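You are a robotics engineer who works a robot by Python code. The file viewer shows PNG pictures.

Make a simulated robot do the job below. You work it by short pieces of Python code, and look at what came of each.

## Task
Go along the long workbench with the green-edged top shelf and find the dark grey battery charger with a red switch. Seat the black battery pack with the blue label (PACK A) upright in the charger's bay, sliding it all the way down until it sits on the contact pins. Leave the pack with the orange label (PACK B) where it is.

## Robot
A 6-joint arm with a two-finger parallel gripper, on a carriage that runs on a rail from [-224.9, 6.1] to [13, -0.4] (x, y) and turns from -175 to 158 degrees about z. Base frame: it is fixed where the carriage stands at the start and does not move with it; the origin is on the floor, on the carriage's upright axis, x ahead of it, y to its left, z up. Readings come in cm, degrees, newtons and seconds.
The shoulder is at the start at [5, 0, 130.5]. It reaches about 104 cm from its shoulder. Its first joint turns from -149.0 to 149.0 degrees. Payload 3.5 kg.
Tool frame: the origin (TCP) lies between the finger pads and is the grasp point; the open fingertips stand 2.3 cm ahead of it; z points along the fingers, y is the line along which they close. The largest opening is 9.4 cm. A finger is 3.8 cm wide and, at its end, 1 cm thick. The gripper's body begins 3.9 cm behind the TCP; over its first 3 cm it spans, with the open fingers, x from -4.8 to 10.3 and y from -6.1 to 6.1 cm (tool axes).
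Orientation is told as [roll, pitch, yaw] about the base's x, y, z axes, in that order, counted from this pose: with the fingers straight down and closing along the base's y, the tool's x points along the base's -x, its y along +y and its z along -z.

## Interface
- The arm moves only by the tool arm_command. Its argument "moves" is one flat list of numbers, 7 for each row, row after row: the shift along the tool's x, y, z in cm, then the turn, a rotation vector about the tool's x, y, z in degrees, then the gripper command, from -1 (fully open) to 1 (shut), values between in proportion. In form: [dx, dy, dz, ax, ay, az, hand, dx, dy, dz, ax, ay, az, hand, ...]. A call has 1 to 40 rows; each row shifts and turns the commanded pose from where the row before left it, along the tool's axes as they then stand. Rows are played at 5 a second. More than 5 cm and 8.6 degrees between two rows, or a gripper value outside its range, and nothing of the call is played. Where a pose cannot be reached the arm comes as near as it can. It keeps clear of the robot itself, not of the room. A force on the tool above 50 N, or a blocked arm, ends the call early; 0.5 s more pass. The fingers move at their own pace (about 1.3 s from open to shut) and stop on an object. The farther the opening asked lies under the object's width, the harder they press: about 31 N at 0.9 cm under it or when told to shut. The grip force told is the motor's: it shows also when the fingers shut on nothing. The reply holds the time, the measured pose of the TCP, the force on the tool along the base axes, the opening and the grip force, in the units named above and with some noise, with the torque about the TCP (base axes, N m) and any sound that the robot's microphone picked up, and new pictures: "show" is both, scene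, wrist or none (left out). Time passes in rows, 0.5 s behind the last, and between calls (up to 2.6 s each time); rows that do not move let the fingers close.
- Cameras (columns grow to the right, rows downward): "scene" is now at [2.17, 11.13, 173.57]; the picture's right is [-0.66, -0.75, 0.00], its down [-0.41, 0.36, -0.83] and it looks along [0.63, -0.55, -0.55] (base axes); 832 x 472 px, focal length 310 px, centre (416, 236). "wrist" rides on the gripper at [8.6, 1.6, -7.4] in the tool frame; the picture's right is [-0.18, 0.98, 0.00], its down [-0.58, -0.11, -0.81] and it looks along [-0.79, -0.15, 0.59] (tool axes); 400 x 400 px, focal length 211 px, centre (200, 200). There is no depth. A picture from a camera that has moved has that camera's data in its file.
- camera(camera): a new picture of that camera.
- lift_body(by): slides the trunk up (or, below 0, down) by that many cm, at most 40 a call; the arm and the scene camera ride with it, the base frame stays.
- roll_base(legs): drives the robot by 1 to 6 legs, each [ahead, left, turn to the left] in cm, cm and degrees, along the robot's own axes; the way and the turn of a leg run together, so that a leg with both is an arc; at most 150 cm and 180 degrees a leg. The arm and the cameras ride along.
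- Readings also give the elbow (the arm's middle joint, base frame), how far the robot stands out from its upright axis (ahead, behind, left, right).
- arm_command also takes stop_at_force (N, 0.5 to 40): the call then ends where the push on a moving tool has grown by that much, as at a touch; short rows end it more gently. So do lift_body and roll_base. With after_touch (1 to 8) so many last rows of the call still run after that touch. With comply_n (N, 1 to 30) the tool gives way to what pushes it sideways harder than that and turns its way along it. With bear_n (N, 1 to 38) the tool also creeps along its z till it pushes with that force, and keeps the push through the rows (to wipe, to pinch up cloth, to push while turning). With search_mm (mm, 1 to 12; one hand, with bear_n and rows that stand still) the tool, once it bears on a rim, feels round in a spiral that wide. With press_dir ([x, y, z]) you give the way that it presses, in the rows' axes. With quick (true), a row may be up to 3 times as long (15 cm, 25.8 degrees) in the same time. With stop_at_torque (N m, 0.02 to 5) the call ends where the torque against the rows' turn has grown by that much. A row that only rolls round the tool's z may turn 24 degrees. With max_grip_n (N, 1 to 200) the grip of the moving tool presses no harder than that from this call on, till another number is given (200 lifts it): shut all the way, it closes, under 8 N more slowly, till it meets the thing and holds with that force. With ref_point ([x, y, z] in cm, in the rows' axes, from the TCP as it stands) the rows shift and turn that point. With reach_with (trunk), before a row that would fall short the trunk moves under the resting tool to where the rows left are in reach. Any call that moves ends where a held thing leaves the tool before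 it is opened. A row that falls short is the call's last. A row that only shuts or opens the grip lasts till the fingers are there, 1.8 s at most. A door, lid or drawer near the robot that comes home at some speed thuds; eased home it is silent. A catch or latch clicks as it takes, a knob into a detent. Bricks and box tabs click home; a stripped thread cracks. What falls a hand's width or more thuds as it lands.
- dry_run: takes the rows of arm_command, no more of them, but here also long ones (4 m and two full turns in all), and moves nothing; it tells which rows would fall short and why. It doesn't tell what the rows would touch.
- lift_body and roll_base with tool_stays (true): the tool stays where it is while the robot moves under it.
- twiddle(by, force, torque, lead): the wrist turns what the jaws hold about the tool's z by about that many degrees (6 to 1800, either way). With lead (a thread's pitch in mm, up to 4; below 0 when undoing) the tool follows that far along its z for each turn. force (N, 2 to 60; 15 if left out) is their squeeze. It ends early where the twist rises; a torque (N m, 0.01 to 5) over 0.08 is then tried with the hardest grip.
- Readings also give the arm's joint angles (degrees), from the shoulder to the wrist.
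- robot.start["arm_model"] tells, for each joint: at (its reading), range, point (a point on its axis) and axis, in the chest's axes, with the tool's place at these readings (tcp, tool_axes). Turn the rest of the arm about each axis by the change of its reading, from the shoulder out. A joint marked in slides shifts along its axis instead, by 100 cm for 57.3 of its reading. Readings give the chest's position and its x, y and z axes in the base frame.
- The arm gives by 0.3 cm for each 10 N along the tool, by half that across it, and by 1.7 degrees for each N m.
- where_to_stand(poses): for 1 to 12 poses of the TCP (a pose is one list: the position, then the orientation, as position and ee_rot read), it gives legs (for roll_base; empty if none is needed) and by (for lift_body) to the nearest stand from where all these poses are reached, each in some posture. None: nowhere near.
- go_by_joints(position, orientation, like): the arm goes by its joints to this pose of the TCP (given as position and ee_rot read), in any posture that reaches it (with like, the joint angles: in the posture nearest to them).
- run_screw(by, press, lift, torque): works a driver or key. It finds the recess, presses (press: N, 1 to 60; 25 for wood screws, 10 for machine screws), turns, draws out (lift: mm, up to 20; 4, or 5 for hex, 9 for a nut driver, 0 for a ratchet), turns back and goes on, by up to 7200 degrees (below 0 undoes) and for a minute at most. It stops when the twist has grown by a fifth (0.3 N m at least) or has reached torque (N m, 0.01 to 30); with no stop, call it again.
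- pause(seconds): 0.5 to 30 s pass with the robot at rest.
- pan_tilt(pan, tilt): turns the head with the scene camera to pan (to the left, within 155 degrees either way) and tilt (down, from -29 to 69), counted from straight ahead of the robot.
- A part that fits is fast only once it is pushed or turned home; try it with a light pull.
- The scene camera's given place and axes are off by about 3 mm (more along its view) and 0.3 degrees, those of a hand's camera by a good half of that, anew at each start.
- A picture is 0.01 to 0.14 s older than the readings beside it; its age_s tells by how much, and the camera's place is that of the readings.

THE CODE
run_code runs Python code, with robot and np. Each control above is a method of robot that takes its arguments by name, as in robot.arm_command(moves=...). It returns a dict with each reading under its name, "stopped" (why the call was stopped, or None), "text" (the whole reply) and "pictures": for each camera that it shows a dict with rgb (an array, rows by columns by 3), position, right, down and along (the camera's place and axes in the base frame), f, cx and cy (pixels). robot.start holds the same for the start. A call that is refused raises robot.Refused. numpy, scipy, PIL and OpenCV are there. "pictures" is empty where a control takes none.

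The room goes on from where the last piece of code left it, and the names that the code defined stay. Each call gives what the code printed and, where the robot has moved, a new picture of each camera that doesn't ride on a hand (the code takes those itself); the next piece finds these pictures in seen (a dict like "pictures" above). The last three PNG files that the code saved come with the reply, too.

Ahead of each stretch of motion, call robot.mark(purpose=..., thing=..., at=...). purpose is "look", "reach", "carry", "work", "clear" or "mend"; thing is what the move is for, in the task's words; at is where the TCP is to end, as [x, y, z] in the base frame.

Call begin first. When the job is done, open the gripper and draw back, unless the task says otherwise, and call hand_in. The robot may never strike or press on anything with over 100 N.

Request:
begin()

```text
The code runs in /workdir/runs/start0.
clock: 0.0
position: [37.92, -43.67, 113.36]
ee_rot: [0.0, -0.1, 0.0]
force: [0.8, 0.1, 0.3]
ft_torque: [-0.02, -0.01, -0.03]
grip_width: 9.39
grip_force: 0.1
joint angles: [53.0, 0.0, 4.2, 4.2, 0.0, -90.0, -53.0]
elbow: [31.89, -35.85, 130.66]
trunk travel left (down, up): [-83.0, 14.0]
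robot x, y, heading: [0.22, 0.14, -0.0]
stands out: [43.1, 246.3, 23.3, 49.8]
chest position: [-0.1, 0.01, 130.56]
chest axes: [[1.0, 0.0, 0.0], [0.0, 1.0, 0.0], [0.0, 0.0, 1.0]]
head pan, tilt: [-41.4, 33.5]
at 0 s; pictures: scene
```

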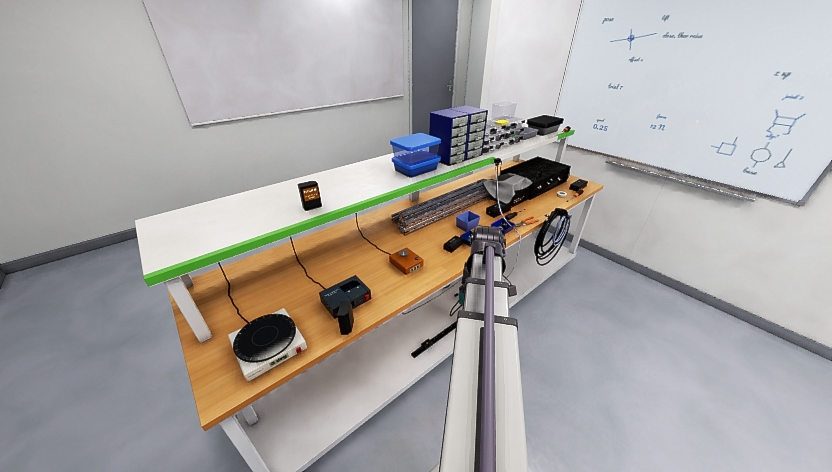

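```python
from PIL import Image
import json
s=robot.start
for k,v in s.items():
    if k!='pictures': print(k, v)
for k,p in s['pictures'].items():
    print(k,{a:b for a,b in p.items() if a!='rgb'})
r=robot.camera(camera='scene')
p=r['pictures']['scene']
print({a:b for a,b in p.items() if a!='rgb'})
S0=p
im=Image.fromarray(p['rgb'])
im.crop((260,160,440,360)).resize((1080,1200),Image.LANCZOS).save('a.png')
r=robot.camera(camera='wrist')
W0=r['pictures']['wrist']
print({a:b for a,b in W0.items() if a!='rgb'})
Image.fromarray(W0['rgb']).resize((800,800),Image.LANCZOS).save('b.png')
```

```text
stopped None
text clock: 0.0
position: [37.92, -43.67, 113.36]
ee_rot: [0.0, -0.1, 0.0]
force: [0.8, 0.1, 0.3]
ft_torque: [-0.02, -0.01, -0.03]
grip_width: 9.39
grip_force: 0.1
joint angles: [53.0, 0.0, 4.2, 4.2, 0.0, -90.0, -53.0]
elbow: [31.89, -35.85, 130.66]
trunk travel left (down, up): [-83.0, 14.0]
robot x, y, heading: [0.22, 0.14, -0.0]
stands out: [43.1, 246.3, 23.3, 49.8]
chest position: [-0.1, 0.01, 130.56]
chest axes: [[1.0, 0.0, 0.0], [0.0, 1.0, 0.0], [0.0, 0.0, 1.0]]
head pan, tilt: [-41.4, 33.5]
clock 0.0
position [37.92, -43.67, 113.36]
ee_rot [0.0, -0.1, 0.0]
force [0.8, 0.1, 0.3]
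ft_torque [-0.02, -0.01, -0.03]
grip_width 9.39
grip_force 0.1
joint angles [53.0, 0.0, 4.2, 4.2, 0.0, -90.0, -53.0]
elbow [31.89, -35.85, 130.66]
trunk travel left (down, up) [-83.0, 14.0]
robot x, y, heading [0.22, 0.14, -0.0]
stands out [43.1, 246.3, 23.3, 49.8]
chest position [-0.1, 0.01, 130.56]
chest axes [[1.0, 0.0, 0.0], [0.0, 1.0, 0.0], [0.0, 0.0, 1.0]]
head pan, tilt [-41.4, 33.5]
arm_model {'at': [53.01, 0.0, 4.21, 4.21, 0.0, -90.0, -53.01], 'range': [[-147.0, 147.0], [0.0, 0.0], [0.0, 14.0], [0.0, 14.0], [-164.0, 164.0], [-115.0, 115.0], [-172.0, 172.0]], 'point': [[5.0, 0.0, -11.0], [5.0, 0.0, 0.0], [26.27, -28.23, 0.0], [31.89, -35.7, 0.0], [31.89, -35.7, 0.0], [37.91, -43.68, 0.0], [37.91, -43.68, -6.5]], 'axis': [[0.0, 0.0, -1.0], [0.0, 0.0, 0.0], [0.6017, -0.7988, 0.0], [0.6017, -0.7988, 0.0], [0.6017, -0.7988, 0.0], [-0.7987, -0.6017, 0.0001], [-0.0001, 0.0, -1.0]], 'slides': [False, False, True, True, False, False, False], 'tcp': [37.9, -43.68, -17.2], 'tool_axes': [[-1.0, 0.0, 0.0001], [0.0, 1.0, 0.0], [-0.0001, 0.0, -1.0]]}
scene {'position': array([  2.17,  11.13, 173.57]), 'right': array([-0.6607, -0.7507,  0.    ]), 'down': array([-0.4145,  0.3648, -0.8337]), 'along': array([ 0.6259, -0.5508, -0.5522]), 'f': 310.1, 'cx': 416.0, 'cy': 236.0, 'age_s': 0.031}
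wrist {'position': array([ 29.2 , -41.97, 120.7 ]), 'right': array([1.844e-01, 9.828e-01, 4.000e-04]), 'down': array([ 0.5812, -0.1094,  0.8065]), 'along': array([ 0.7927, -0.1484, -0.5914]), 'f': 211.4, 'cx': 200.0, 'cy': 200.0, 'age_s': 0.025}
{'position': array([  2.17,  11.13, 173.57]), 'right': array([-0.6607, -0.7507,  0.    ]), 'down': array([-0.4145,  0.3648, -0.8337]), 'along': array([ 0.6259, -0.5508, -0.5522]), 'f': 310.1, 'cx': 416.0, 'cy': 236.0, 'age_s': 0.031}
{'position': array([ 29.2 , -41.97, 120.7 ]), 'right': array([1.844e-01, 9.828e-01, 4.000e-04]), 'down': array([ 0.5812, -0.1094,  0.8065]), 'along': array([ 0.7927, -0.1484, -0.5914]), 'f': 211.4, 'cx': 200.0, 'cy': 200.0, 'age_s': 0.025}
at 0 s; pictures: a.png, b.png
```

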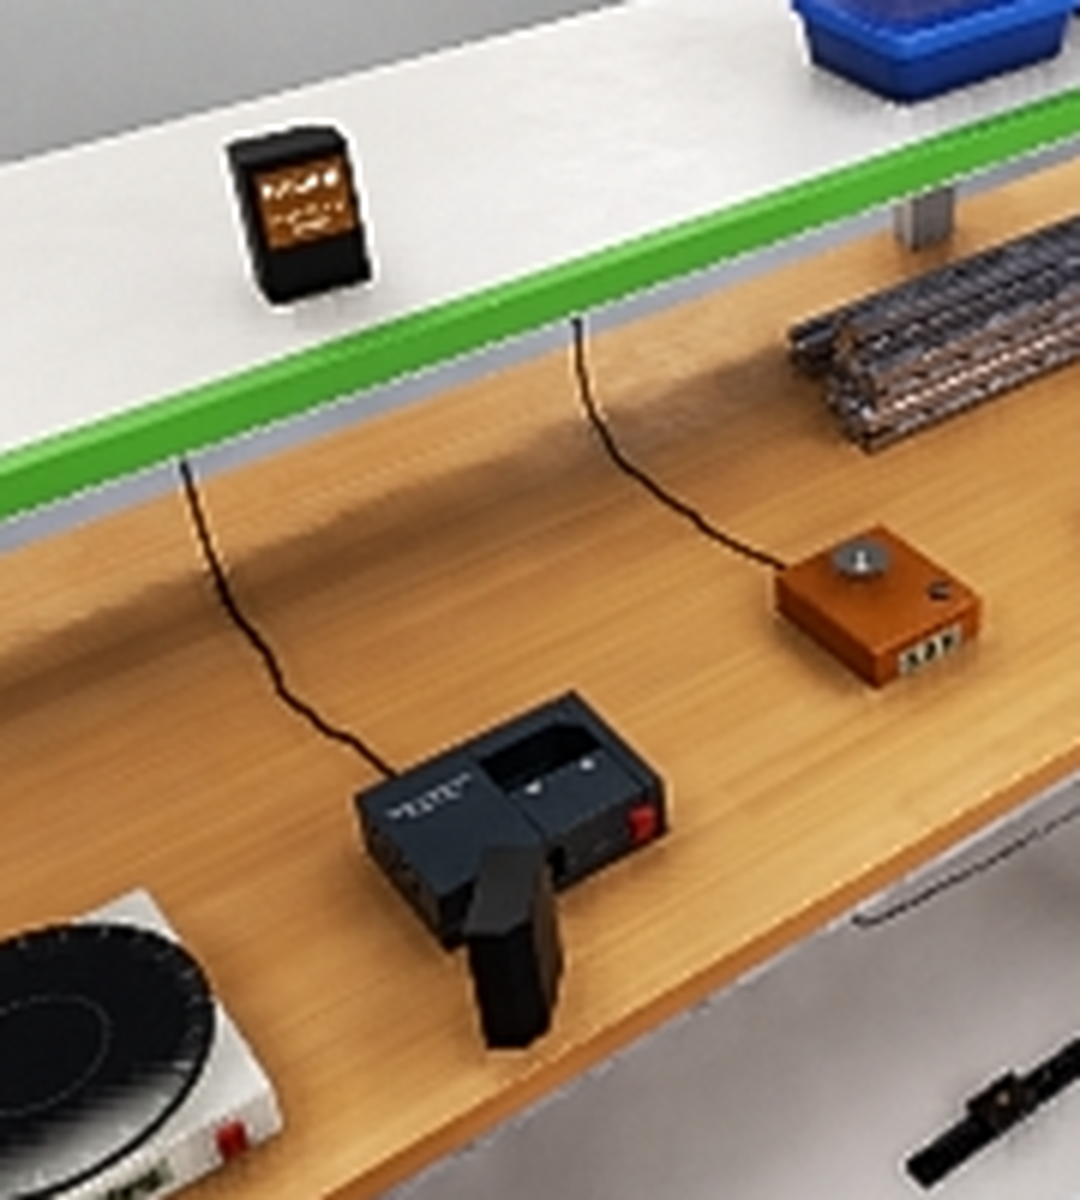

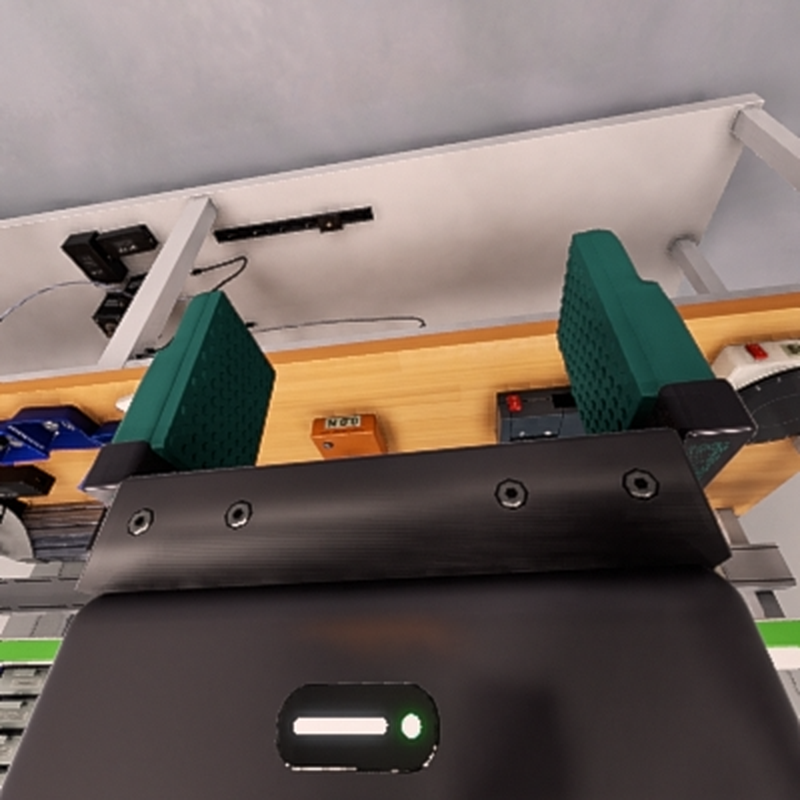

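```python
def ray(p,u,v):
    d=p['along']+p['right']*(u-p['cx'])/p['f']+p['down']*(v-p['cy'])/p['f']
    return np.array(p['position'],float), d/np.linalg.norm(d)
def onz(p,u,v,z):
    o,d=ray(p,u,v); return o+d*(z-o[2])/d[2]
def proj(p,X):
    q=np.array(X,float)-p['position']; z=q@p['along']
    return np.array([p['cx']+p['f']*(q@p['right'])/z, p['cy']+p['f']*(q@p['down'])/z])
def tri(*obs):
    A=np.zeros((3,3));b=np.zeros(3)
    R=[]
    for p,u,v in obs:
        o,d=ray(p,u,v);M=np.eye(3)-np.outer(d,d);A+=M;b+=M@o;R.append((o,M))
    X=np.linalg.solve(A,b)
    return X.round(2),[round(float(np.linalg.norm(M@(X-o))),2) for o,M in R]
np.set_printoptions(precision=2,suppress=True)
print('switch',tri((S0,260+642/6,160+823/6),(W0,515/2,403/2)))
print('orange disp',tri((S0,260+930/6,160+650/6),(W0,343/2,422/2)))
print('hotplate sw',tri((S0,260+232/6,160+1138/6),(W0,756/2,351/2)))
for z in (85,88,90):
    print(z,[onz(S0,u,v,z) for u,v in [(203,426),(604,184),(345,334),(336,317)]])
Image.fromarray(S0['rgb']).resize((1664,944),Image.LANCZOS).save('a.png')
```

```text
switch (array([ 84.11, -34.37,  82.87]), [0.12, 0.12])
orange disp (array([ 86.72, -62.64,  81.13]), [0.03, 0.03])
hotplate sw (array([79.05, -2.97, 82.18]), [0.2, 0.2])
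85 [array([70.97, 26.82, 85.  ]), array([  65.5 , -218.05,   85.  ]), array([ 72.34, -17.5 ,  85.  ]), array([ 81.32, -18.99,  85.  ])]
88 [array([68.64, 26.29, 88.  ]), array([  63.35, -210.28,   88.  ]), array([ 69.96, -16.53,  88.  ]), array([ 78.64, -17.97,  88.  ])]
90 [array([67.09, 25.94, 90.  ]), array([  61.92, -205.11,   90.  ]), array([ 68.37, -15.88,  90.  ]), array([ 76.85, -17.29,  90.  ])]
at 0 s; pictures: a.png
```

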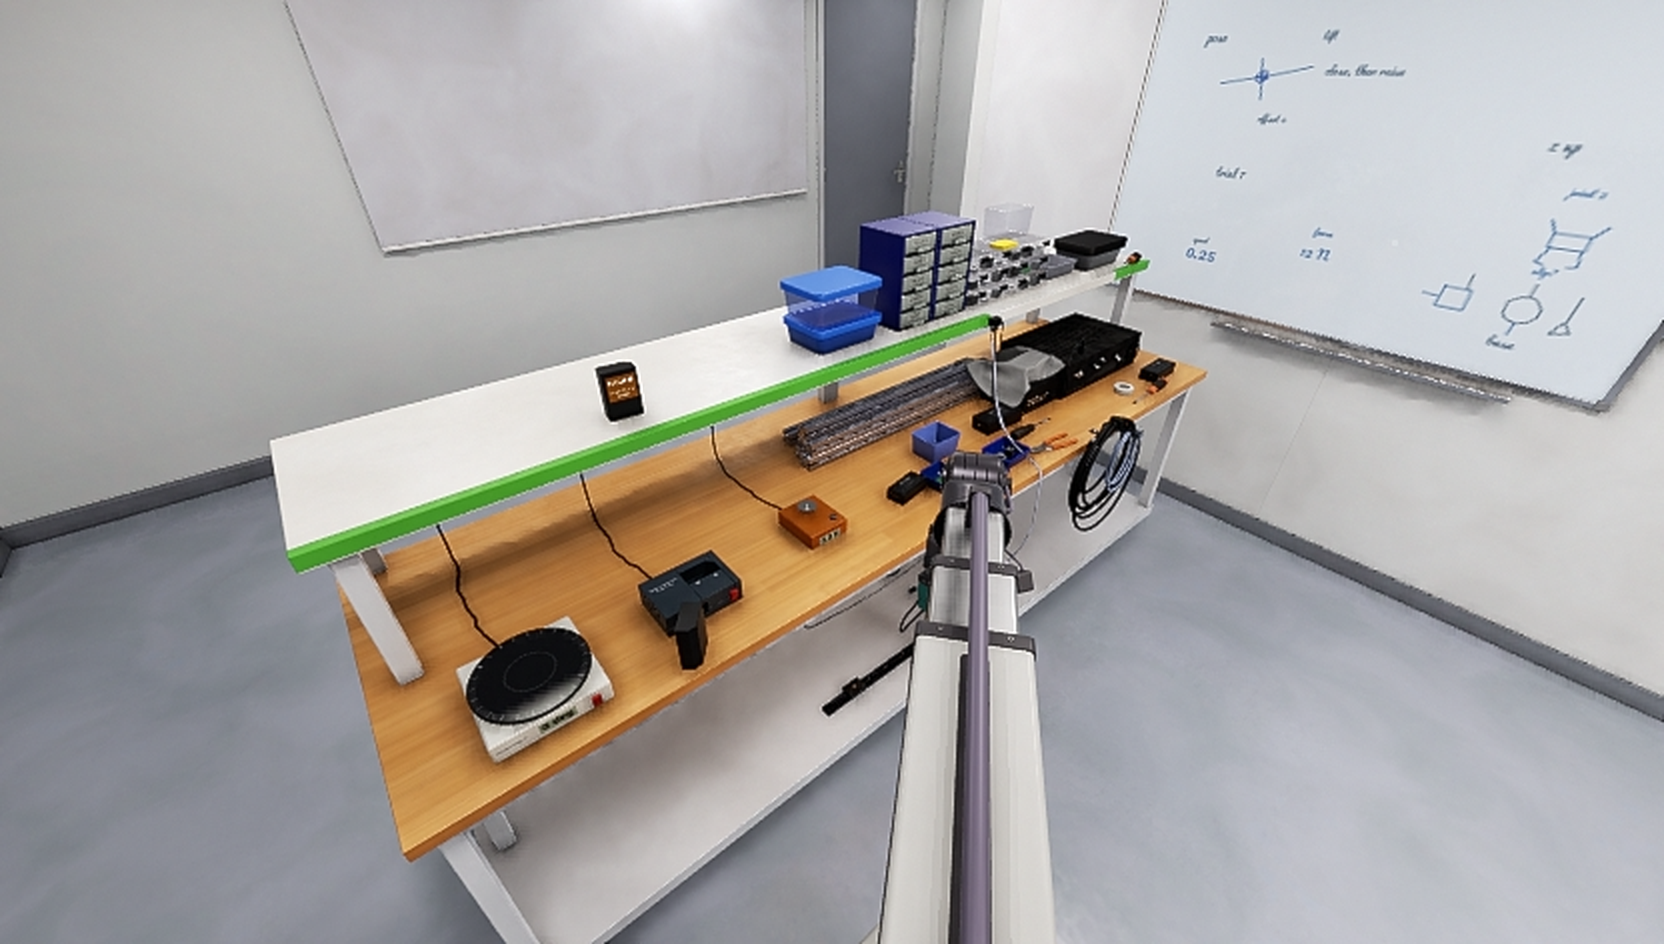

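```python
def avg(cam,n=8):
    ps=[robot.camera(camera=cam)['pictures'][cam] for i in range(n)]
    p=dict(ps[-1]); p['rgb']=np.mean([q['rgb'].astype(float) for q in ps],0)
    for k in ('position','right','down','along'): p[k]=np.mean([q[k] for q in ps],0)
    return p
def crop(p,box,s,name,gamma=1.0,gain=1.0):
    a=np.clip(np.asarray(p['rgb'],float)/255*gain,0,1)**gamma
    im=Image.fromarray((a*255).astype(np.uint8)).crop(box)
    im=im.resize((im.width*s,im.height*s),Image.BICUBIC); im.save(name); return im
def plane(p,a,b):
    o,d1=ray(p,*a);_,d2=ray(p,*b);n=np.cross(d1,d2);n/=np.linalg.norm(n);return n,n@o
def line(P1,P2,ys):
    return [np.linalg.solve(np.array([P1[0],P2[0],[0,1,0]]),[P1[1],P2[1],y]) for y in ys]
print('shelf top edge',line(plane(S0,(145,277),(494,157.5)),plane(W0,(5,331),(395,323)),[0,-30,-60]))
print('shelf bottom edge',line(plane(S0,(148,286),(494,163)),plane(W0,(5,320),(395,310)),[0,-30,-60]))
print('bench top edge',line(plane(S0,(203,426),(604,184.5)),plane(W0,(5,197),(395,154)),[0,-30,-60]))
S0=avg('scene',6)
crop(S0,(310,265,385,345),14,'a.png',gamma=0.55)
crop(S0,(285,170,335,220),14,'b.png',gamma=0.55)
crop(S0,(430,130,610,270),7,'c.png',gamma=0.8)
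```

```text
shelf top edge [array([105.48,   0.  , 113.56]), array([104.42, -30.  , 113.66]), array([103.37, -60.  , 113.76])]
shelf bottom edge [array([105.36,   0.  , 110.38]), array([104.33, -30.  , 110.43]), array([103.31, -60.  , 110.48])]
bench top edge [array([75.72,  0.  , 78.03]), array([ 75.19, -30.  ,  77.78]), array([ 74.66, -60.  ,  77.54])]
at 0 s; pictures: a.png, b.png, c.png
```

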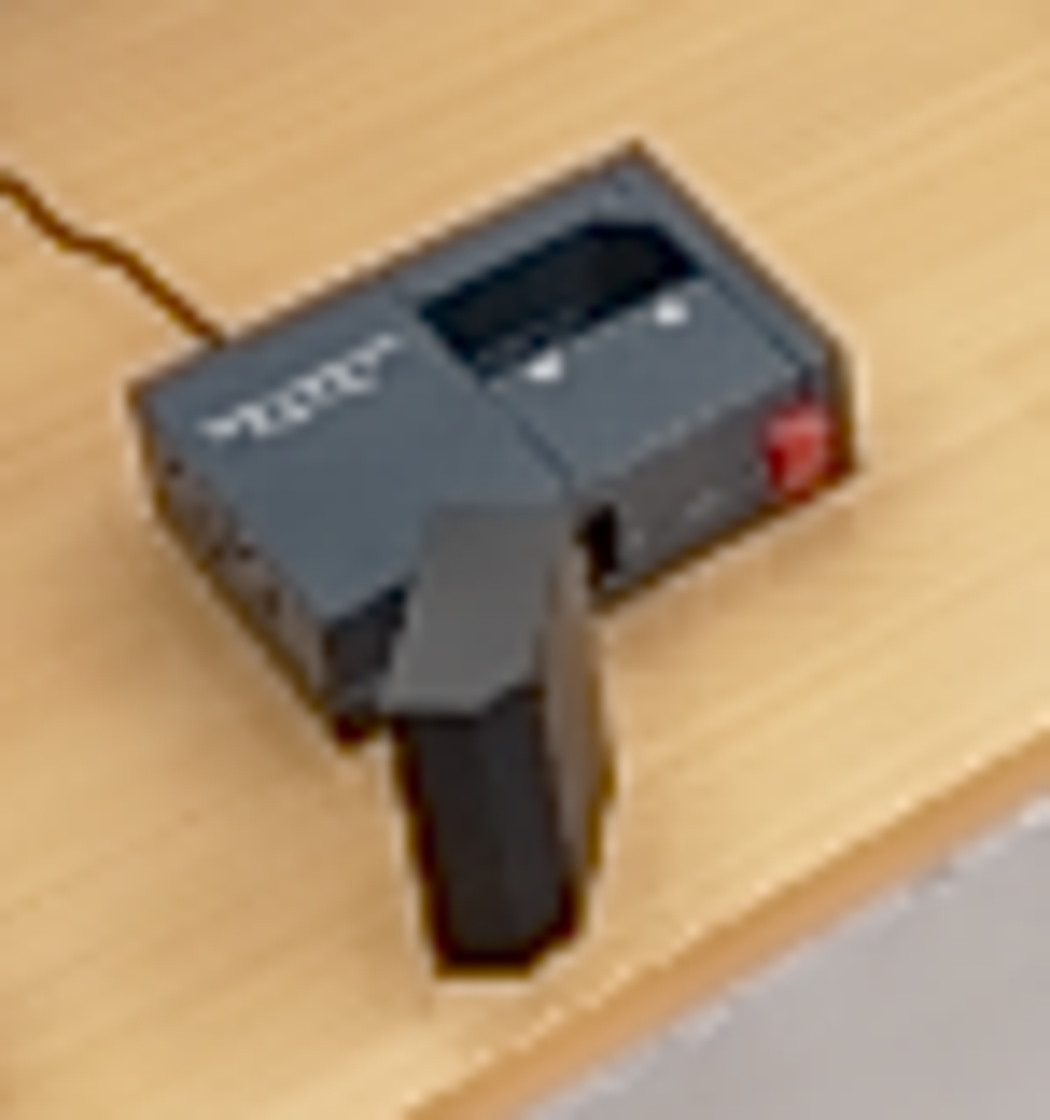

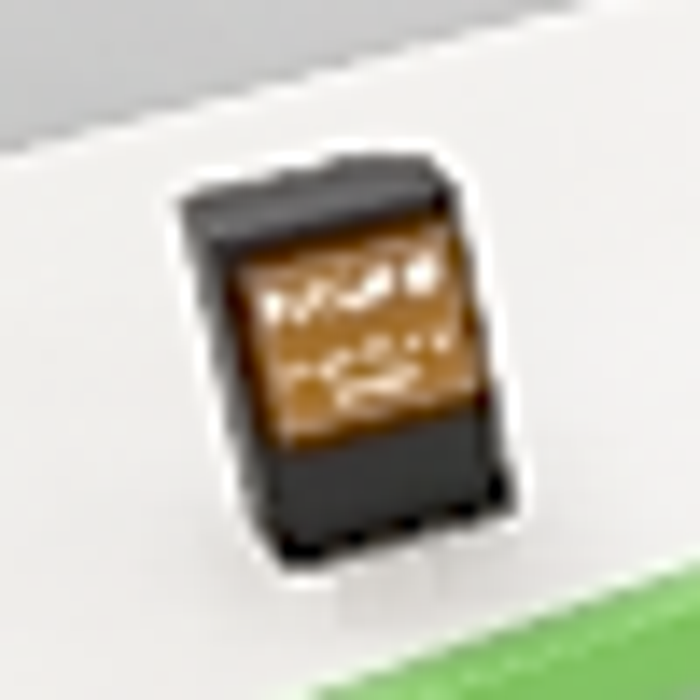

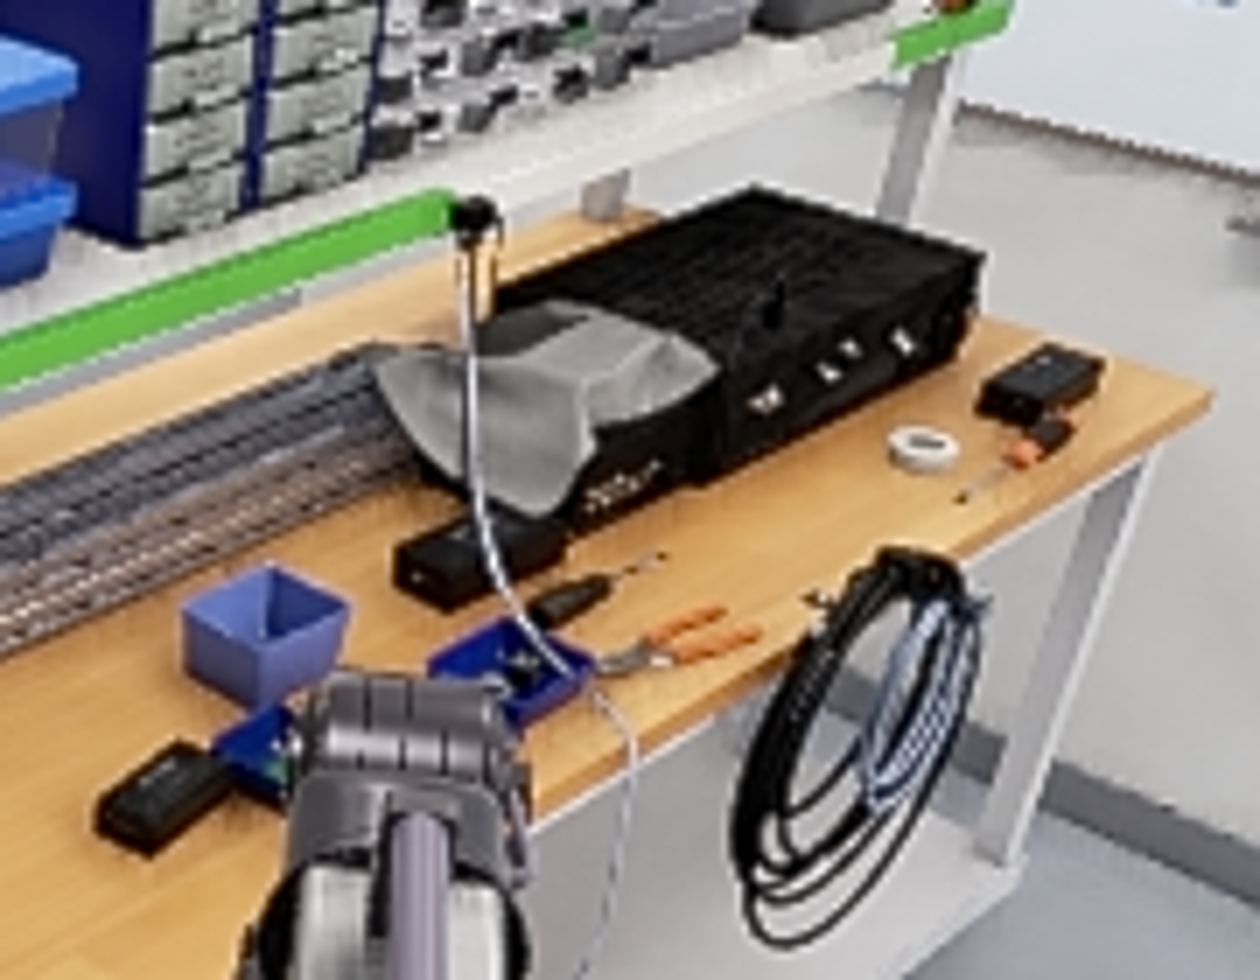

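```python
def c(u,v): return (310+u/14,265+v/14)
def height(p,bot,top,z0):
    B=onz(p,*bot,z0); o,d=ray(p,*top)
    t=((B[:2]-o[:2])@d[:2])/(d[:2]@d[:2]); return B,o+t*d
for z0 in (78,):
    print(height(S0,c(437,975),c(383,710),z0))
    print(height(S0,c(530,975),c(482,714),z0))
    print(height(S0,c(345,745),c(325,622),z0))
    print(height(S0,c(858,472),c(842,350),z0))
for z in (87,88):
  print(z,'pack',[onz(S0,*c(*q),z) for q in [(383,710),(482,714),(535,680),(578,508),(435,508)]])
for z in (83,84):
  print(z,'chg',[onz(S0,*c(*q),z) for q in [(130,388),(635,143),(842,350),(325,622)]])
  print(z,'bay',[onz(S0,*c(*q),z) for q in [(415,308),(600,220),(660,228),(703,272),(482,380)]])
print(robot.where_to_stand(poses=[[79,-19,88,0,0,0],[92,-31,85,0,0,0],[92,-31,97,0,0,0]])['text'])
```

```text
(array([ 78.56, -18.53,  78.  ]), array([ 78.57, -18.53,  88.32]))
(array([ 76.91, -20.41,  78.  ]), array([ 76.91, -20.42,  88.17]))
(array([ 87.37, -20.65,  78.  ]), array([ 87.32, -20.8 ,  82.92]))
(array([ 86.67, -37.77,  78.  ]), array([ 86.71, -37.7 ,  83.07]))
87 pack [array([ 79.75, -18.98,  87.  ]), array([ 77.93, -20.85,  87.  ]), array([ 78.03, -22.49,  87.  ]), array([ 82.65, -26.62,  87.  ]), array([ 85.24, -23.68,  87.  ])]
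88 pack [array([ 78.85, -18.64,  88.  ]), array([ 77.05, -20.48,  88.  ]), array([ 77.15, -22.1 ,  88.  ]), array([ 81.72, -26.18,  88.  ]), array([ 84.28, -23.28,  88.  ])]
83 chg [array([ 99.36, -21.  ,  83.  ]), array([ 98.95, -38.16,  83.  ]), array([ 86.77, -37.74,  83.  ]), array([ 87.25, -20.77,  83.  ])]
83 bay [array([ 96.83, -29.07,  83.  ]), array([ 96.55, -35.39,  83.  ]), array([ 95.  , -36.58,  83.  ]), array([ 92.42, -36.49,  83.  ]), array([ 92.77, -28.99,  83.  ])]
84 chg [array([ 98.28, -20.64,  84.  ]), array([ 97.88, -37.61,  84.  ]), array([ 85.84, -37.2 ,  84.  ]), array([ 86.31, -20.42,  84.  ])]
84 bay [array([ 95.78, -28.63,  84.  ]), array([ 95.5 , -34.87,  84.  ]), array([ 93.98, -36.06,  84.  ]), array([ 91.43, -35.96,  84.  ]), array([ 91.77, -28.55,  84.  ])]
legs: None
by: None
at 0 s; pictures: scene
```

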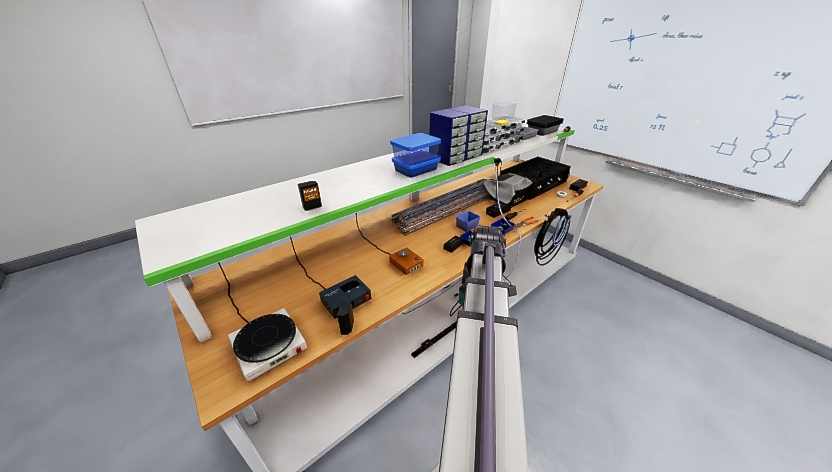

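```python
for mv in ([0,0,3,0,0,0,-1],[0,0,6,0,0,0,-1],[0,0,10,0,0,0,-1],[0,0,25,0,0,0,-1],[0,0,-10,0,0,0,-1],[-42,21,0,0,0,130,-1],[-42,21,15,0,0,130,-1]):
    print(mv, robot.dry_run(moves=mv)['text'])
for P in ([[80.3,-22.2,86.5,0,0,-130.5]],[[94.6,-32.8,87,0,0,-1.3]],[[80.3,-22.2,86.5,0,0,-130.5],[94.6,-32.8,87,0,0,-1.3]],[[80.3,-22.2,86.5,0,0,-130.5],[94.6,-32.8,93,0,0,-1.3]]):
    print(P,robot.where_to_stand(poses=P)['text'])
print(proj(S0,[37.9,-43.7,130.5]),proj(S0,[37.9,-43.7,134.5]))
crop(S0,(440,210,540,330),9,'a.png',gamma=0.8)
for z in (130.5,133,135): print(onz(S0,488,226,z))
```

```text
[0, 0, 3, 0, 0, 0, -1] would fall short: row 1 (row 1: the arm can't take that pose from this posture; short by 3.0 cm and 0.0 degrees; no clear posture reaches the last pose from here; with reach_with the robot looks for a place from which the rows are in reach)
[0, 0, 6, 0, 0, 0, -1] would fall short: row 1 (row 1: the arm can't take that pose from this posture; short by 6.0 cm and 0.0 degrees; no clear posture reaches the last pose from here; with reach_with the robot looks for a place from which the rows are in reach)
[0, 0, 10, 0, 0, 0, -1] would fall short: row 1 (row 1: the arm can't take that pose from this posture; short by 10.0 cm and 0.0 degrees; the last pose is in reach with the trunk moved by -10.0 cm; with reach_with the robot looks for a place from which the rows are in reach)
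[0, 0, 25, 0, 0, 0, -1] would fall short: row 1 (row 1: the arm can't take that pose from this posture; short by 25.0 cm and 0.0 degrees; the last pose is in reach with the trunk moved by -25.0 cm; with reach_with the robot looks for a place from which the rows are in reach)
[0, 0, -10, 0, 0, 0, -1] would fall short: row 1 (row 1: the arm can't take that pose from this posture; short by 10.0 cm and 0.0 degrees; the last pose is in reach with the trunk moved by 10.0 cm; with reach_with the robot looks for a place from which the rows are in reach)
[-42, 21, 0, 0, 0, 130, -1] every row is in reach
[-42, 21, 15, 0, 0, 130, -1] would fall short: row 1 (row 1: the arm can't take that pose from this posture; short by 48.9 cm and 129.0 degrees; the last pose is in reach with the trunk moved by -15.0 cm; with reach_with the robot looks for a place from which the rows are in reach)
[[80.3, -22.2, 86.5, 0, 0, -130.5]] legs: None
by: None
[[94.6, -32.8, 87, 0, 0, -1.3]] legs: None
by: None
[[80.3, -22.2, 86.5, 0, 0, -130.5], [94.6, -32.8, 87, 0, 0, -1.3]] legs: None
by: None
[[80.3, -22.2, 86.5, 0, 0, -130.5], [94.6, -32.8, 93, 0, 0, -1.3]] legs: None
by: None
[487.3  240.45] [489.42 226.63]
[ 42.01 -49.28 130.5 ]
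[ 39.69 -45.78 133.  ]
[ 37.84 -42.97 135.  ]
at 0 s; pictures: scene, a.png
```

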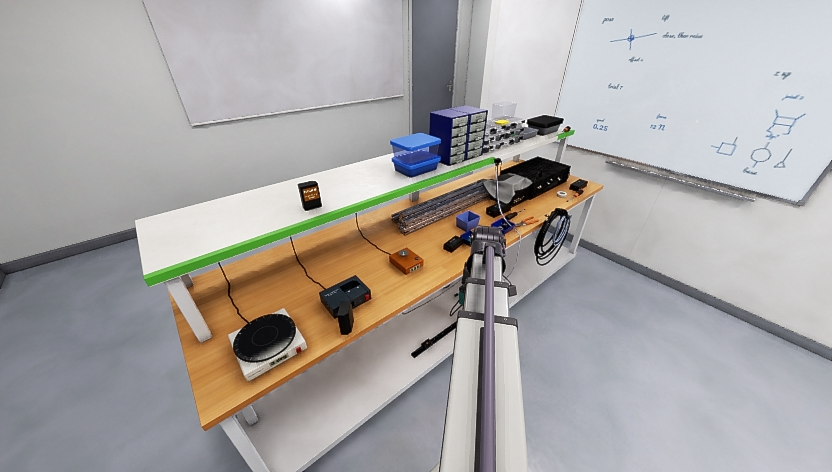

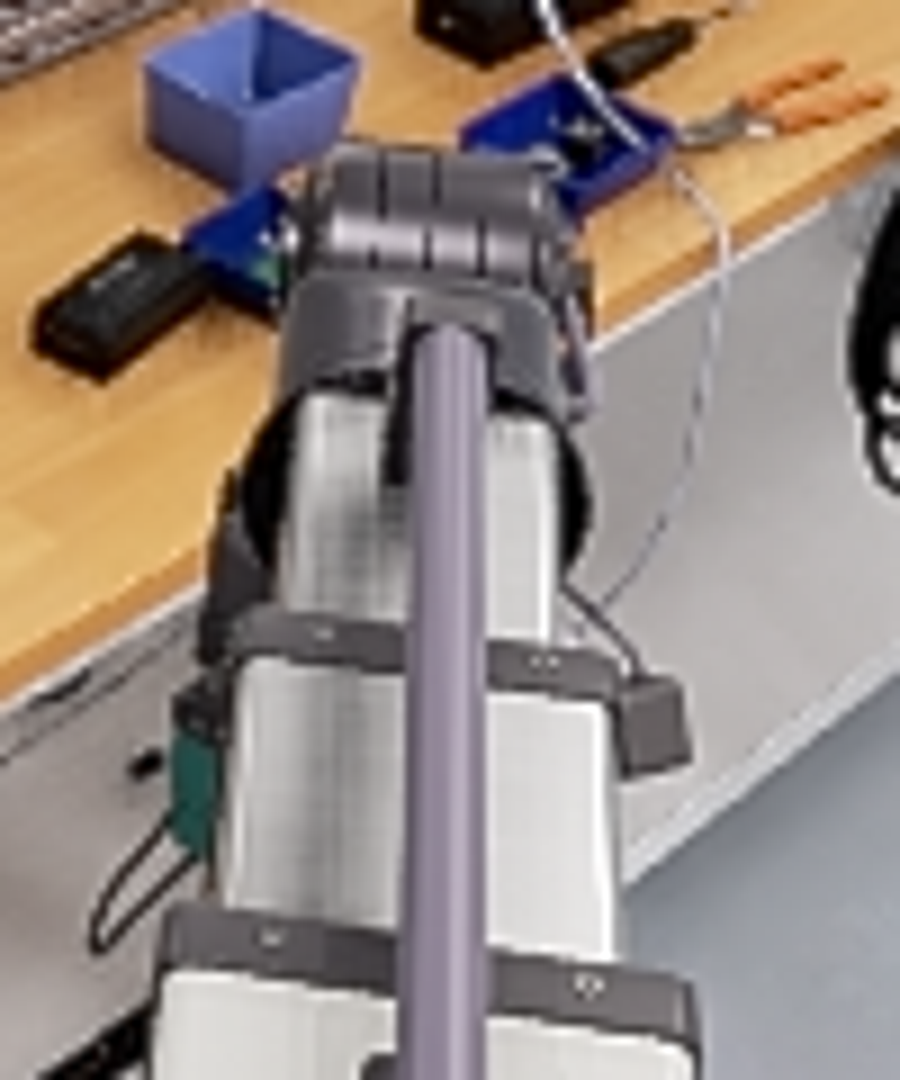

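```python
robot.mark(purpose='reach',thing='black battery pack with the blue label (PACK A)',at=[80.3,-22.2,86.3])
r=robot.roll_base(legs=[[12,0,0]])
print(r['text'])
S1=avg('scene',4)
r=robot.lift_body(by=-16)
print(r['text'])
S2=avg('scene',6); W2=avg('wrist',4)
q=proj(S2,[88,-28,83]);print(q)
B2=(int(q[0])-50,int(q[1])-45,int(q[0])+50,int(q[1])+55);print(B2)
crop(S2,B2,12,'a.png',gamma=0.55)
crop(W2,(0,0,400,400),2,'b.png',gamma=0.7)
```

```text
clock: 1.7
position: [49.88, -44.03, 113.31]
ee_rot: [0.0, -0.1, 0.1]
force: [0.0, -0.2, 1.2]
ft_torque: [0.02, -0.01, -0.01]
grip_width: 9.39
grip_force: 0.1
joint angles: [53.0, 0.0, 4.2, 4.2, 0.0, -90.0, -53.0]
elbow: [44.1, -35.92, 130.98]
trunk travel left (down, up): [-83.0, 14.0]
robot x, y, heading: [11.94, -0.48, -0.1]
stands out: [43.0, 258.3, 23.3, 49.8]
chest position: [11.98, -0.41, 130.53]
chest axes: [[1.0, 0.0009, 0.0004], [-0.0009, 1.0, -0.0001], [-0.0004, 0.0001, 1.0]]
head pan, tilt: [-41.4, 33.5]
clock: 3.8
position: [50.01, -43.97, 97.35]
ee_rot: [0.0, -0.1, 0.1]
force: [-0.3, -0.2, 0.5]
ft_torque: [-0.04, 0.01, -0.01]
grip_width: 9.39
grip_force: 0.1
joint angles: [53.0, 0.0, 4.2, 4.2, 0.0, -90.0, -53.0]
elbow: [44.13, -35.97, 114.58]
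trunk travel left (down, up): [-67.0, 30.0]
robot x, y, heading: [11.98, -0.48, -0.1]
stands out: [43.1, 258.3, 23.3, 49.8]
chest position: [11.94, -0.32, 114.43]
chest axes: [[1.0, 0.0009, 0.0], [-0.0009, 1.0, 0.0], [0.0, 0.0, 1.0]]
head pan, tilt: [-41.4, 33.5]
[360.17 285.47]
(310, 240, 410, 340)
at 4 s; pictures: scene, a.png, b.png
```

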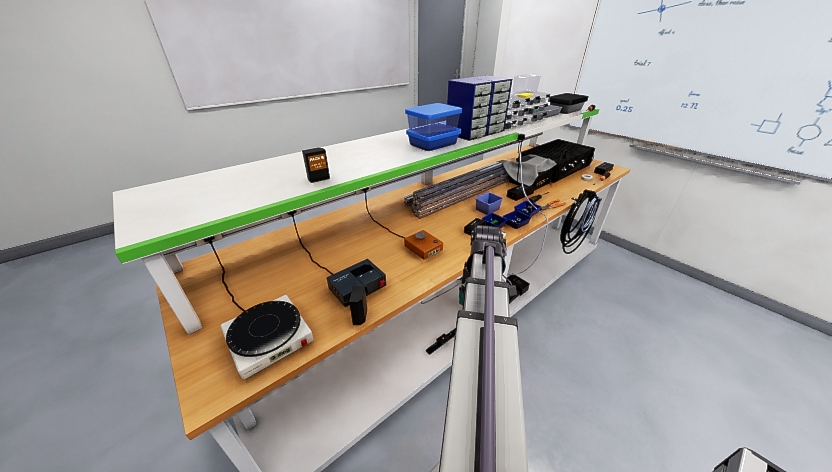

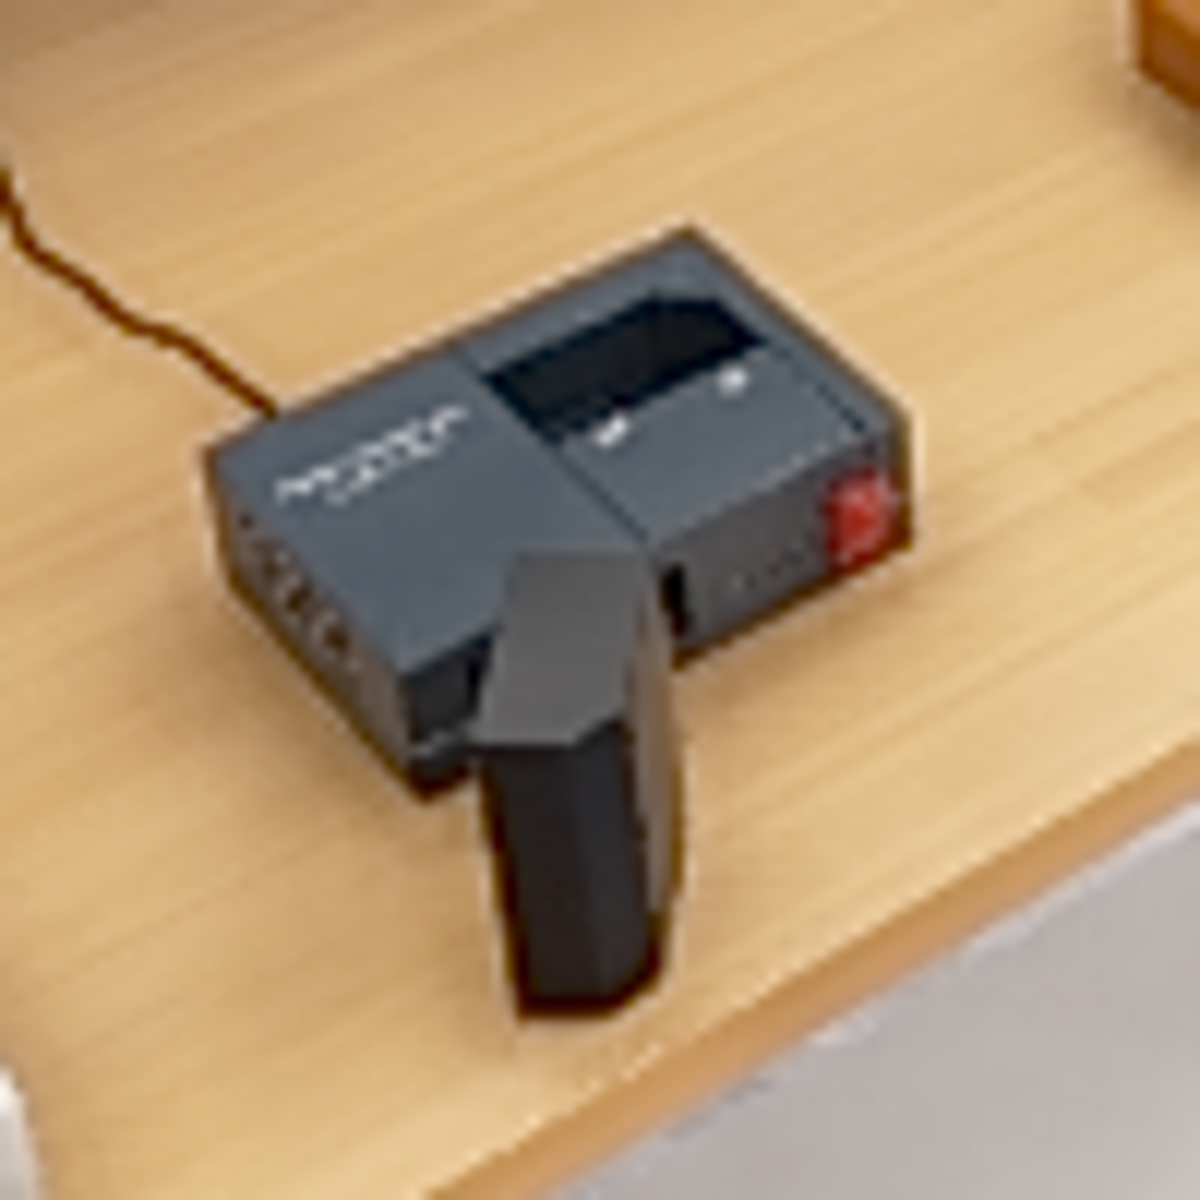

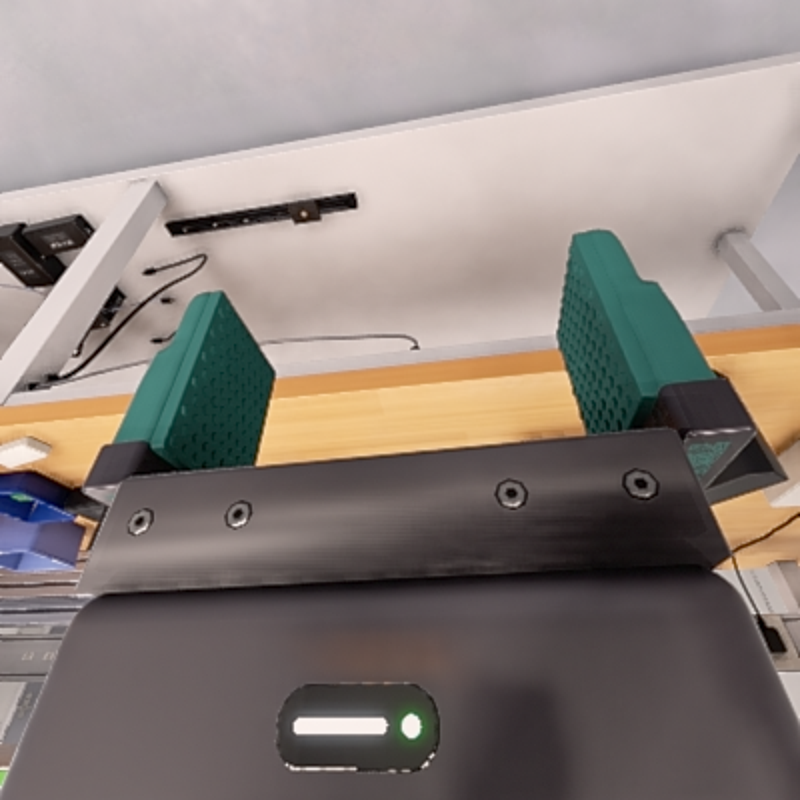

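```python
from scipy.spatial.transform import Rotation as Rot
def c2(u,v): return (310+u/12,240+v/12)
pk=[onz(S2,*c2(*q),88.2) for q in [(470,742),(570,745),(625,712),(655,550),(520,550)]]
print('pack',pk)
print('bay',[onz(S2,*c2(*q),83) for q in [(482,375),(665,290),(715,300),(760,342),(555,440)]])
R0=np.diag([-1.,1,-1])
def Rof(rpy): return Rot.from_euler('xyz',rpy,degrees=True).as_matrix()@R0
def rows_to(p0,rpy0,poses,g):
    p=np.array(p0,float);R=Rof(rpy0);out=[]
    for i,(q,rpy) in enumerate(poses):
        Rn=Rof(rpy); d=R.T@(np.array(q)-p); a=Rot.from_matrix(R.T@Rn).as_rotvec(degrees=True)
        out+= list(d)+list(a)+[g[i] if hasattr(g,'__len__') else g]; p=np.array(q,float);R=Rn
    return [float(x) for x in out]
def prof(n,ramp=3):
    v=np.array([min(1,(i+1)/(ramp+1),(n-i)/(ramp+1)) for i in range(n)]); return np.cumsum(v)/v.sum()
def path(p0,r0,p1,r1,n,ramp=3):
    p0,r0,p1,r1=map(lambda x:np.array(x,float),(p0,r0,p1,r1))
    return [(p0+(p1-p0)*s,r0+(r1-r0)*s) for s in prof(n,ramp)]
cen=(pk[0]+pk[3])/2; print(cen)
P0=[49.97,-43.99,97.35];r0=[0,-0.1,0.1]
P1=[80.3,-22.3,97.35];r1=[0,0,-130.5]
mv=rows_to(P0,r0,path(P0,r0,P1,r1,19),-1)
d=robot.dry_run(moves=mv);print(d['text'])
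if 'every row' in d['text'] and np.linalg.norm(cen[:2]-P1[:2])<1:
    r=robot.arm_command(moves=mv);print(r['text'])
    W3=avg('wrist',6);S3=avg('scene',4)
    crop(W3,(0,0,400,260),3,'a.png',gamma=0.6)
```

```text
pack [array([ 78.85, -18.76,  88.2 ]), array([ 77.08, -20.62,  88.2 ]), array([ 77.14, -22.32,  88.2 ]), array([ 81.75, -26.28,  88.2 ]), array([ 84.17, -23.53,  88.2 ])]
bay [array([ 97.  , -29.43,  83.  ]), array([ 96.78, -36.02,  83.  ]), array([ 95.31, -36.93,  83.  ]), array([ 92.64, -36.8 ,  83.  ]), array([ 92.9 , -29.49,  83.  ])]
[ 80.3  -22.52  88.2 ]
every row is in reach
clock: 8.1
position: [80.33, -22.42, 97.3]
ee_rot: [-0.1, -0.3, -130.6]
force: [0.1, 0.5, -0.6]
ft_torque: [-0.02, 0.0, 0.0]
grip_width: 9.39
grip_force: 0.0
joint angles: [19.2, 0.0, 7.8, 7.8, -0.1, -90.3, 111.5]
elbow: [70.99, -18.84, 114.36]
joints allow a turn about the tool's z of: [60.0, -280.0]
trunk travel left (down, up): [-67.0, 30.0]
robot x, y, heading: [11.98, -0.48, -0.1]
stands out: [78.1, 258.3, 23.3, 27.6]
chest position: [12.04, -0.18, 114.52]
chest axes: [[1.0, 0.0009, 0.0], [-0.0009, 1.0, 0.0], [0.0, 0.0, 1.0]]
head pan, tilt: [-41.4, 33.5]
at 8 s; pictures: scene, a.png
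```

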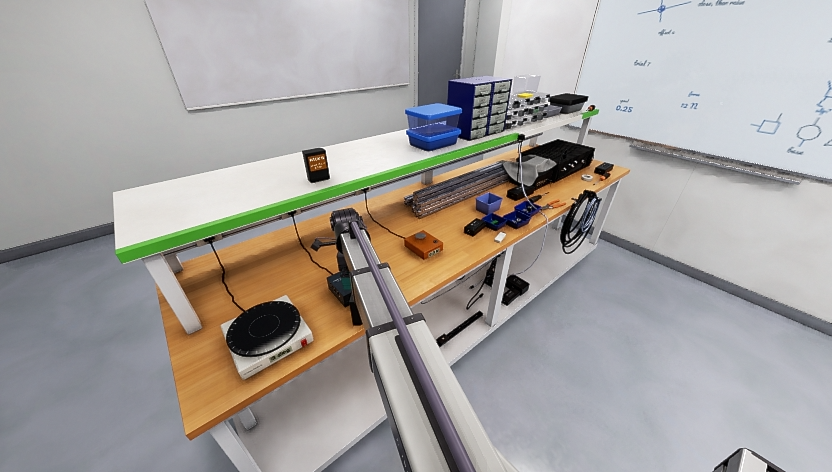

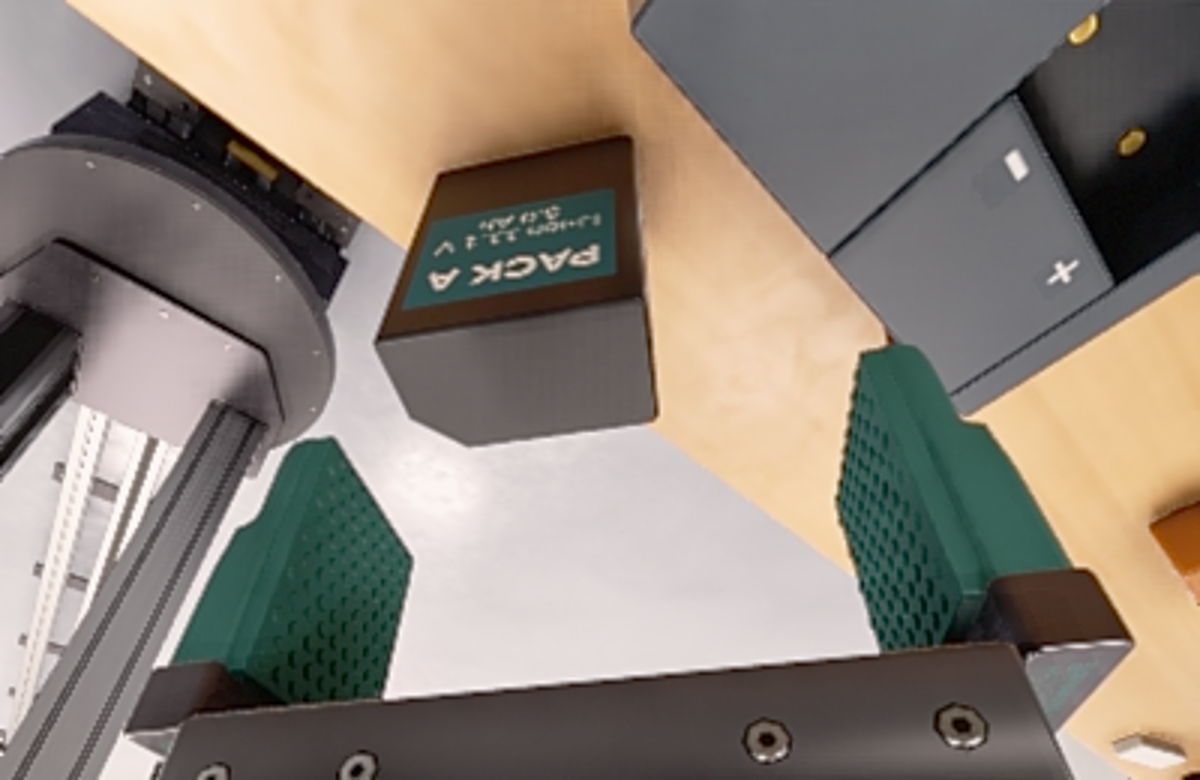

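```python
def w(u,v): return (u/3,v/3)
top=[(376,343),(641,295),(657,418),(470,447),(412,419)]
print('tri')
for a,b,cc in zip(top,[(470,742),(520,550),(655,550),(625,712),(570,745)],[(383,710),(435,508),(578,508),(535,680),(482,714)]):
    print(tri((W3,*w(*a)),(S2,*c2(*b))),tri((W3,*w(*a)),(S0,*c(*cc))))
for z in (88,88.2,88.5):
    T=[onz(W3,*w(*q),z) for q in top];print(z,T,np.linalg.norm(T[0]-T[1]),np.linalg.norm(T[2]-T[1]),np.degrees(np.arctan2(*(T[1]-T[0])[1::-1])))
for z in (77.7,78,78.3):
    T=[onz(W3,*w(*q),z) for q in [(440,173),(631,136)]];print(z,T,np.linalg.norm(T[0]-T[1]))
print('bay',tri((W3,*w(1016,92)),(S2,*c2(555,440))),tri((W3,*w(1115,286)),(S2,*c2(760,342))),'corner',tri((W3,*w(634,33)),(S2,*c2(402,672))))
for z in (82.7,83,83.3):
    T=[onz(W3,*w(*q),z) for q in [(1016,92),(1115,286),(634,33),(832,258),(950,395)]];print(z,T,np.linalg.norm(T[0]-T[1]),np.degrees(np.arctan2(*(T[1]-T[0])[1::-1])),np.degrees(np.arctan2(*(T[4]-T[2])[1::-1])))
for z in (79,80): print('pins',[onz(W3,*w(*q),z) for q in [(1084,28),(1131,141)]])
crop(W3,(110,30,240,160),9,'a.png',gamma=0.6)
crop(W3,(270,0,400,150),8,'b.png',gamma=0.5)
print({k:v for k,v in W3.items() if k!='rgb'})
```

```text
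tri
(array([ 76.87, -17.85,  90.32]), [0.01, 0.01]) (array([ 76.83, -17.85,  90.26]), [0.0, 0.0])
(array([ 81.9 , -22.26,  90.4 ]), [0.16, 0.16]) (array([ 81.92, -22.19,  90.42]), [0.1, 0.1])
(array([ 79.57, -24.95,  90.35]), [0.16, 0.16]) (array([ 79.53, -25.01,  90.26]), [0.17, 0.17])
(array([ 75.33, -21.34,  90.19]), [0.02, 0.02]) (array([ 75.3 , -21.31,  90.13]), [0.03, 0.03])
(array([ 75.21, -19.62,  90.24]), [0.07, 0.07]) (array([ 75.16, -19.63,  90.16]), [0.05, 0.05])
88 [array([ 75.19, -18.04,  88.  ]), array([ 81.02, -23.02,  88.  ]), array([ 78.34, -26.1 ,  88.  ]), array([ 73.52, -22.03,  88.  ]), array([ 73.36, -20.01,  88.  ])] 7.671929708560336 4.0893076894981 -40.46947505610989
88.2 [array([ 75.33, -18.02,  88.2 ]), array([ 81.1 , -22.94,  88.2 ]), array([ 78.45, -25.99,  88.2 ]), array([ 73.69, -21.97,  88.2 ]), array([ 73.53, -19.97,  88.2 ])] 7.579940143709489 4.040275223197157 -40.4694750561099
88.5 [array([ 75.55, -17.99,  88.5 ]), array([ 81.21, -22.82,  88.5 ]), array([ 78.61, -25.82,  88.5 ]), array([ 73.94, -21.87,  88.5 ]), array([ 73.78, -19.91,  88.5 ])] 7.441955796433238 3.9667265237457636 -40.46947505610982
77.7 [array([ 75.88, -17.98,  77.7 ]), array([ 81.27, -22.79,  77.7 ])] 7.2263953947747686
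78 [array([ 76.  , -17.96,  78.  ]), array([ 81.34, -22.72,  78.  ])] 7.146042592015964
78.3 [array([ 76.13, -17.95,  78.3 ]), array([ 81.4 , -22.65,  78.3 ])] 7.065689789257158
bay (array([ 89.56, -27.61,  86.06]), [0.19, 0.19]) (array([ 89.35, -34.73,  86.  ]), [0.14, 0.14]) corner (array([ 84.61, -19.74,  85.75]), [0.05, 0.05])
82.7 [array([ 89.94, -29.34,  82.7 ]), array([ 89.66, -37.71,  82.7 ]), array([ 84.18, -20.19,  82.7 ]), array([ 84.02, -29.22,  82.7 ]), array([ 83.81, -37.6 ,  82.7 ])] 8.38124979199896 -91.94145427031121 -91.23568625527241
83 [array([ 89.91, -29.16,  83.  ]), array([ 89.63, -37.42,  83.  ]), array([ 84.23, -20.14,  83.  ]), array([ 84.07, -29.04,  83.  ]), array([ 83.86, -37.31,  83.  ])] 8.266856027776951 -91.9414542703112 -91.23568625527243
83.3 [array([ 89.87, -28.99,  83.3 ]), array([ 89.59, -37.14,  83.3 ]), array([ 84.27, -20.09,  83.3 ]), array([ 84.11, -28.87,  83.3 ]), array([ 83.9 , -37.02,  83.3 ])] 8.15246226355495 -91.94145427031117 -91.23568625527244
pins [array([ 92.39, -31.45,  79.  ]), array([ 92.25, -35.97,  79.  ])]
pins [array([ 92.2 , -30.87,  80.  ]), array([ 92.06, -35.21,  80.  ])]
{'position': array([ 87.34, -16.6 , 104.68]), 'right': array([ 0.63, -0.78, -0.  ]), 'down': array([-0.46, -0.37,  0.81]), 'along': array([-0.63, -0.5 , -0.59]), 'f': 211.4, 'cx': 200.0, 'cy': 200.0, 'age_s': 0.033}
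at 8 s; pictures: a.png, b.png
```

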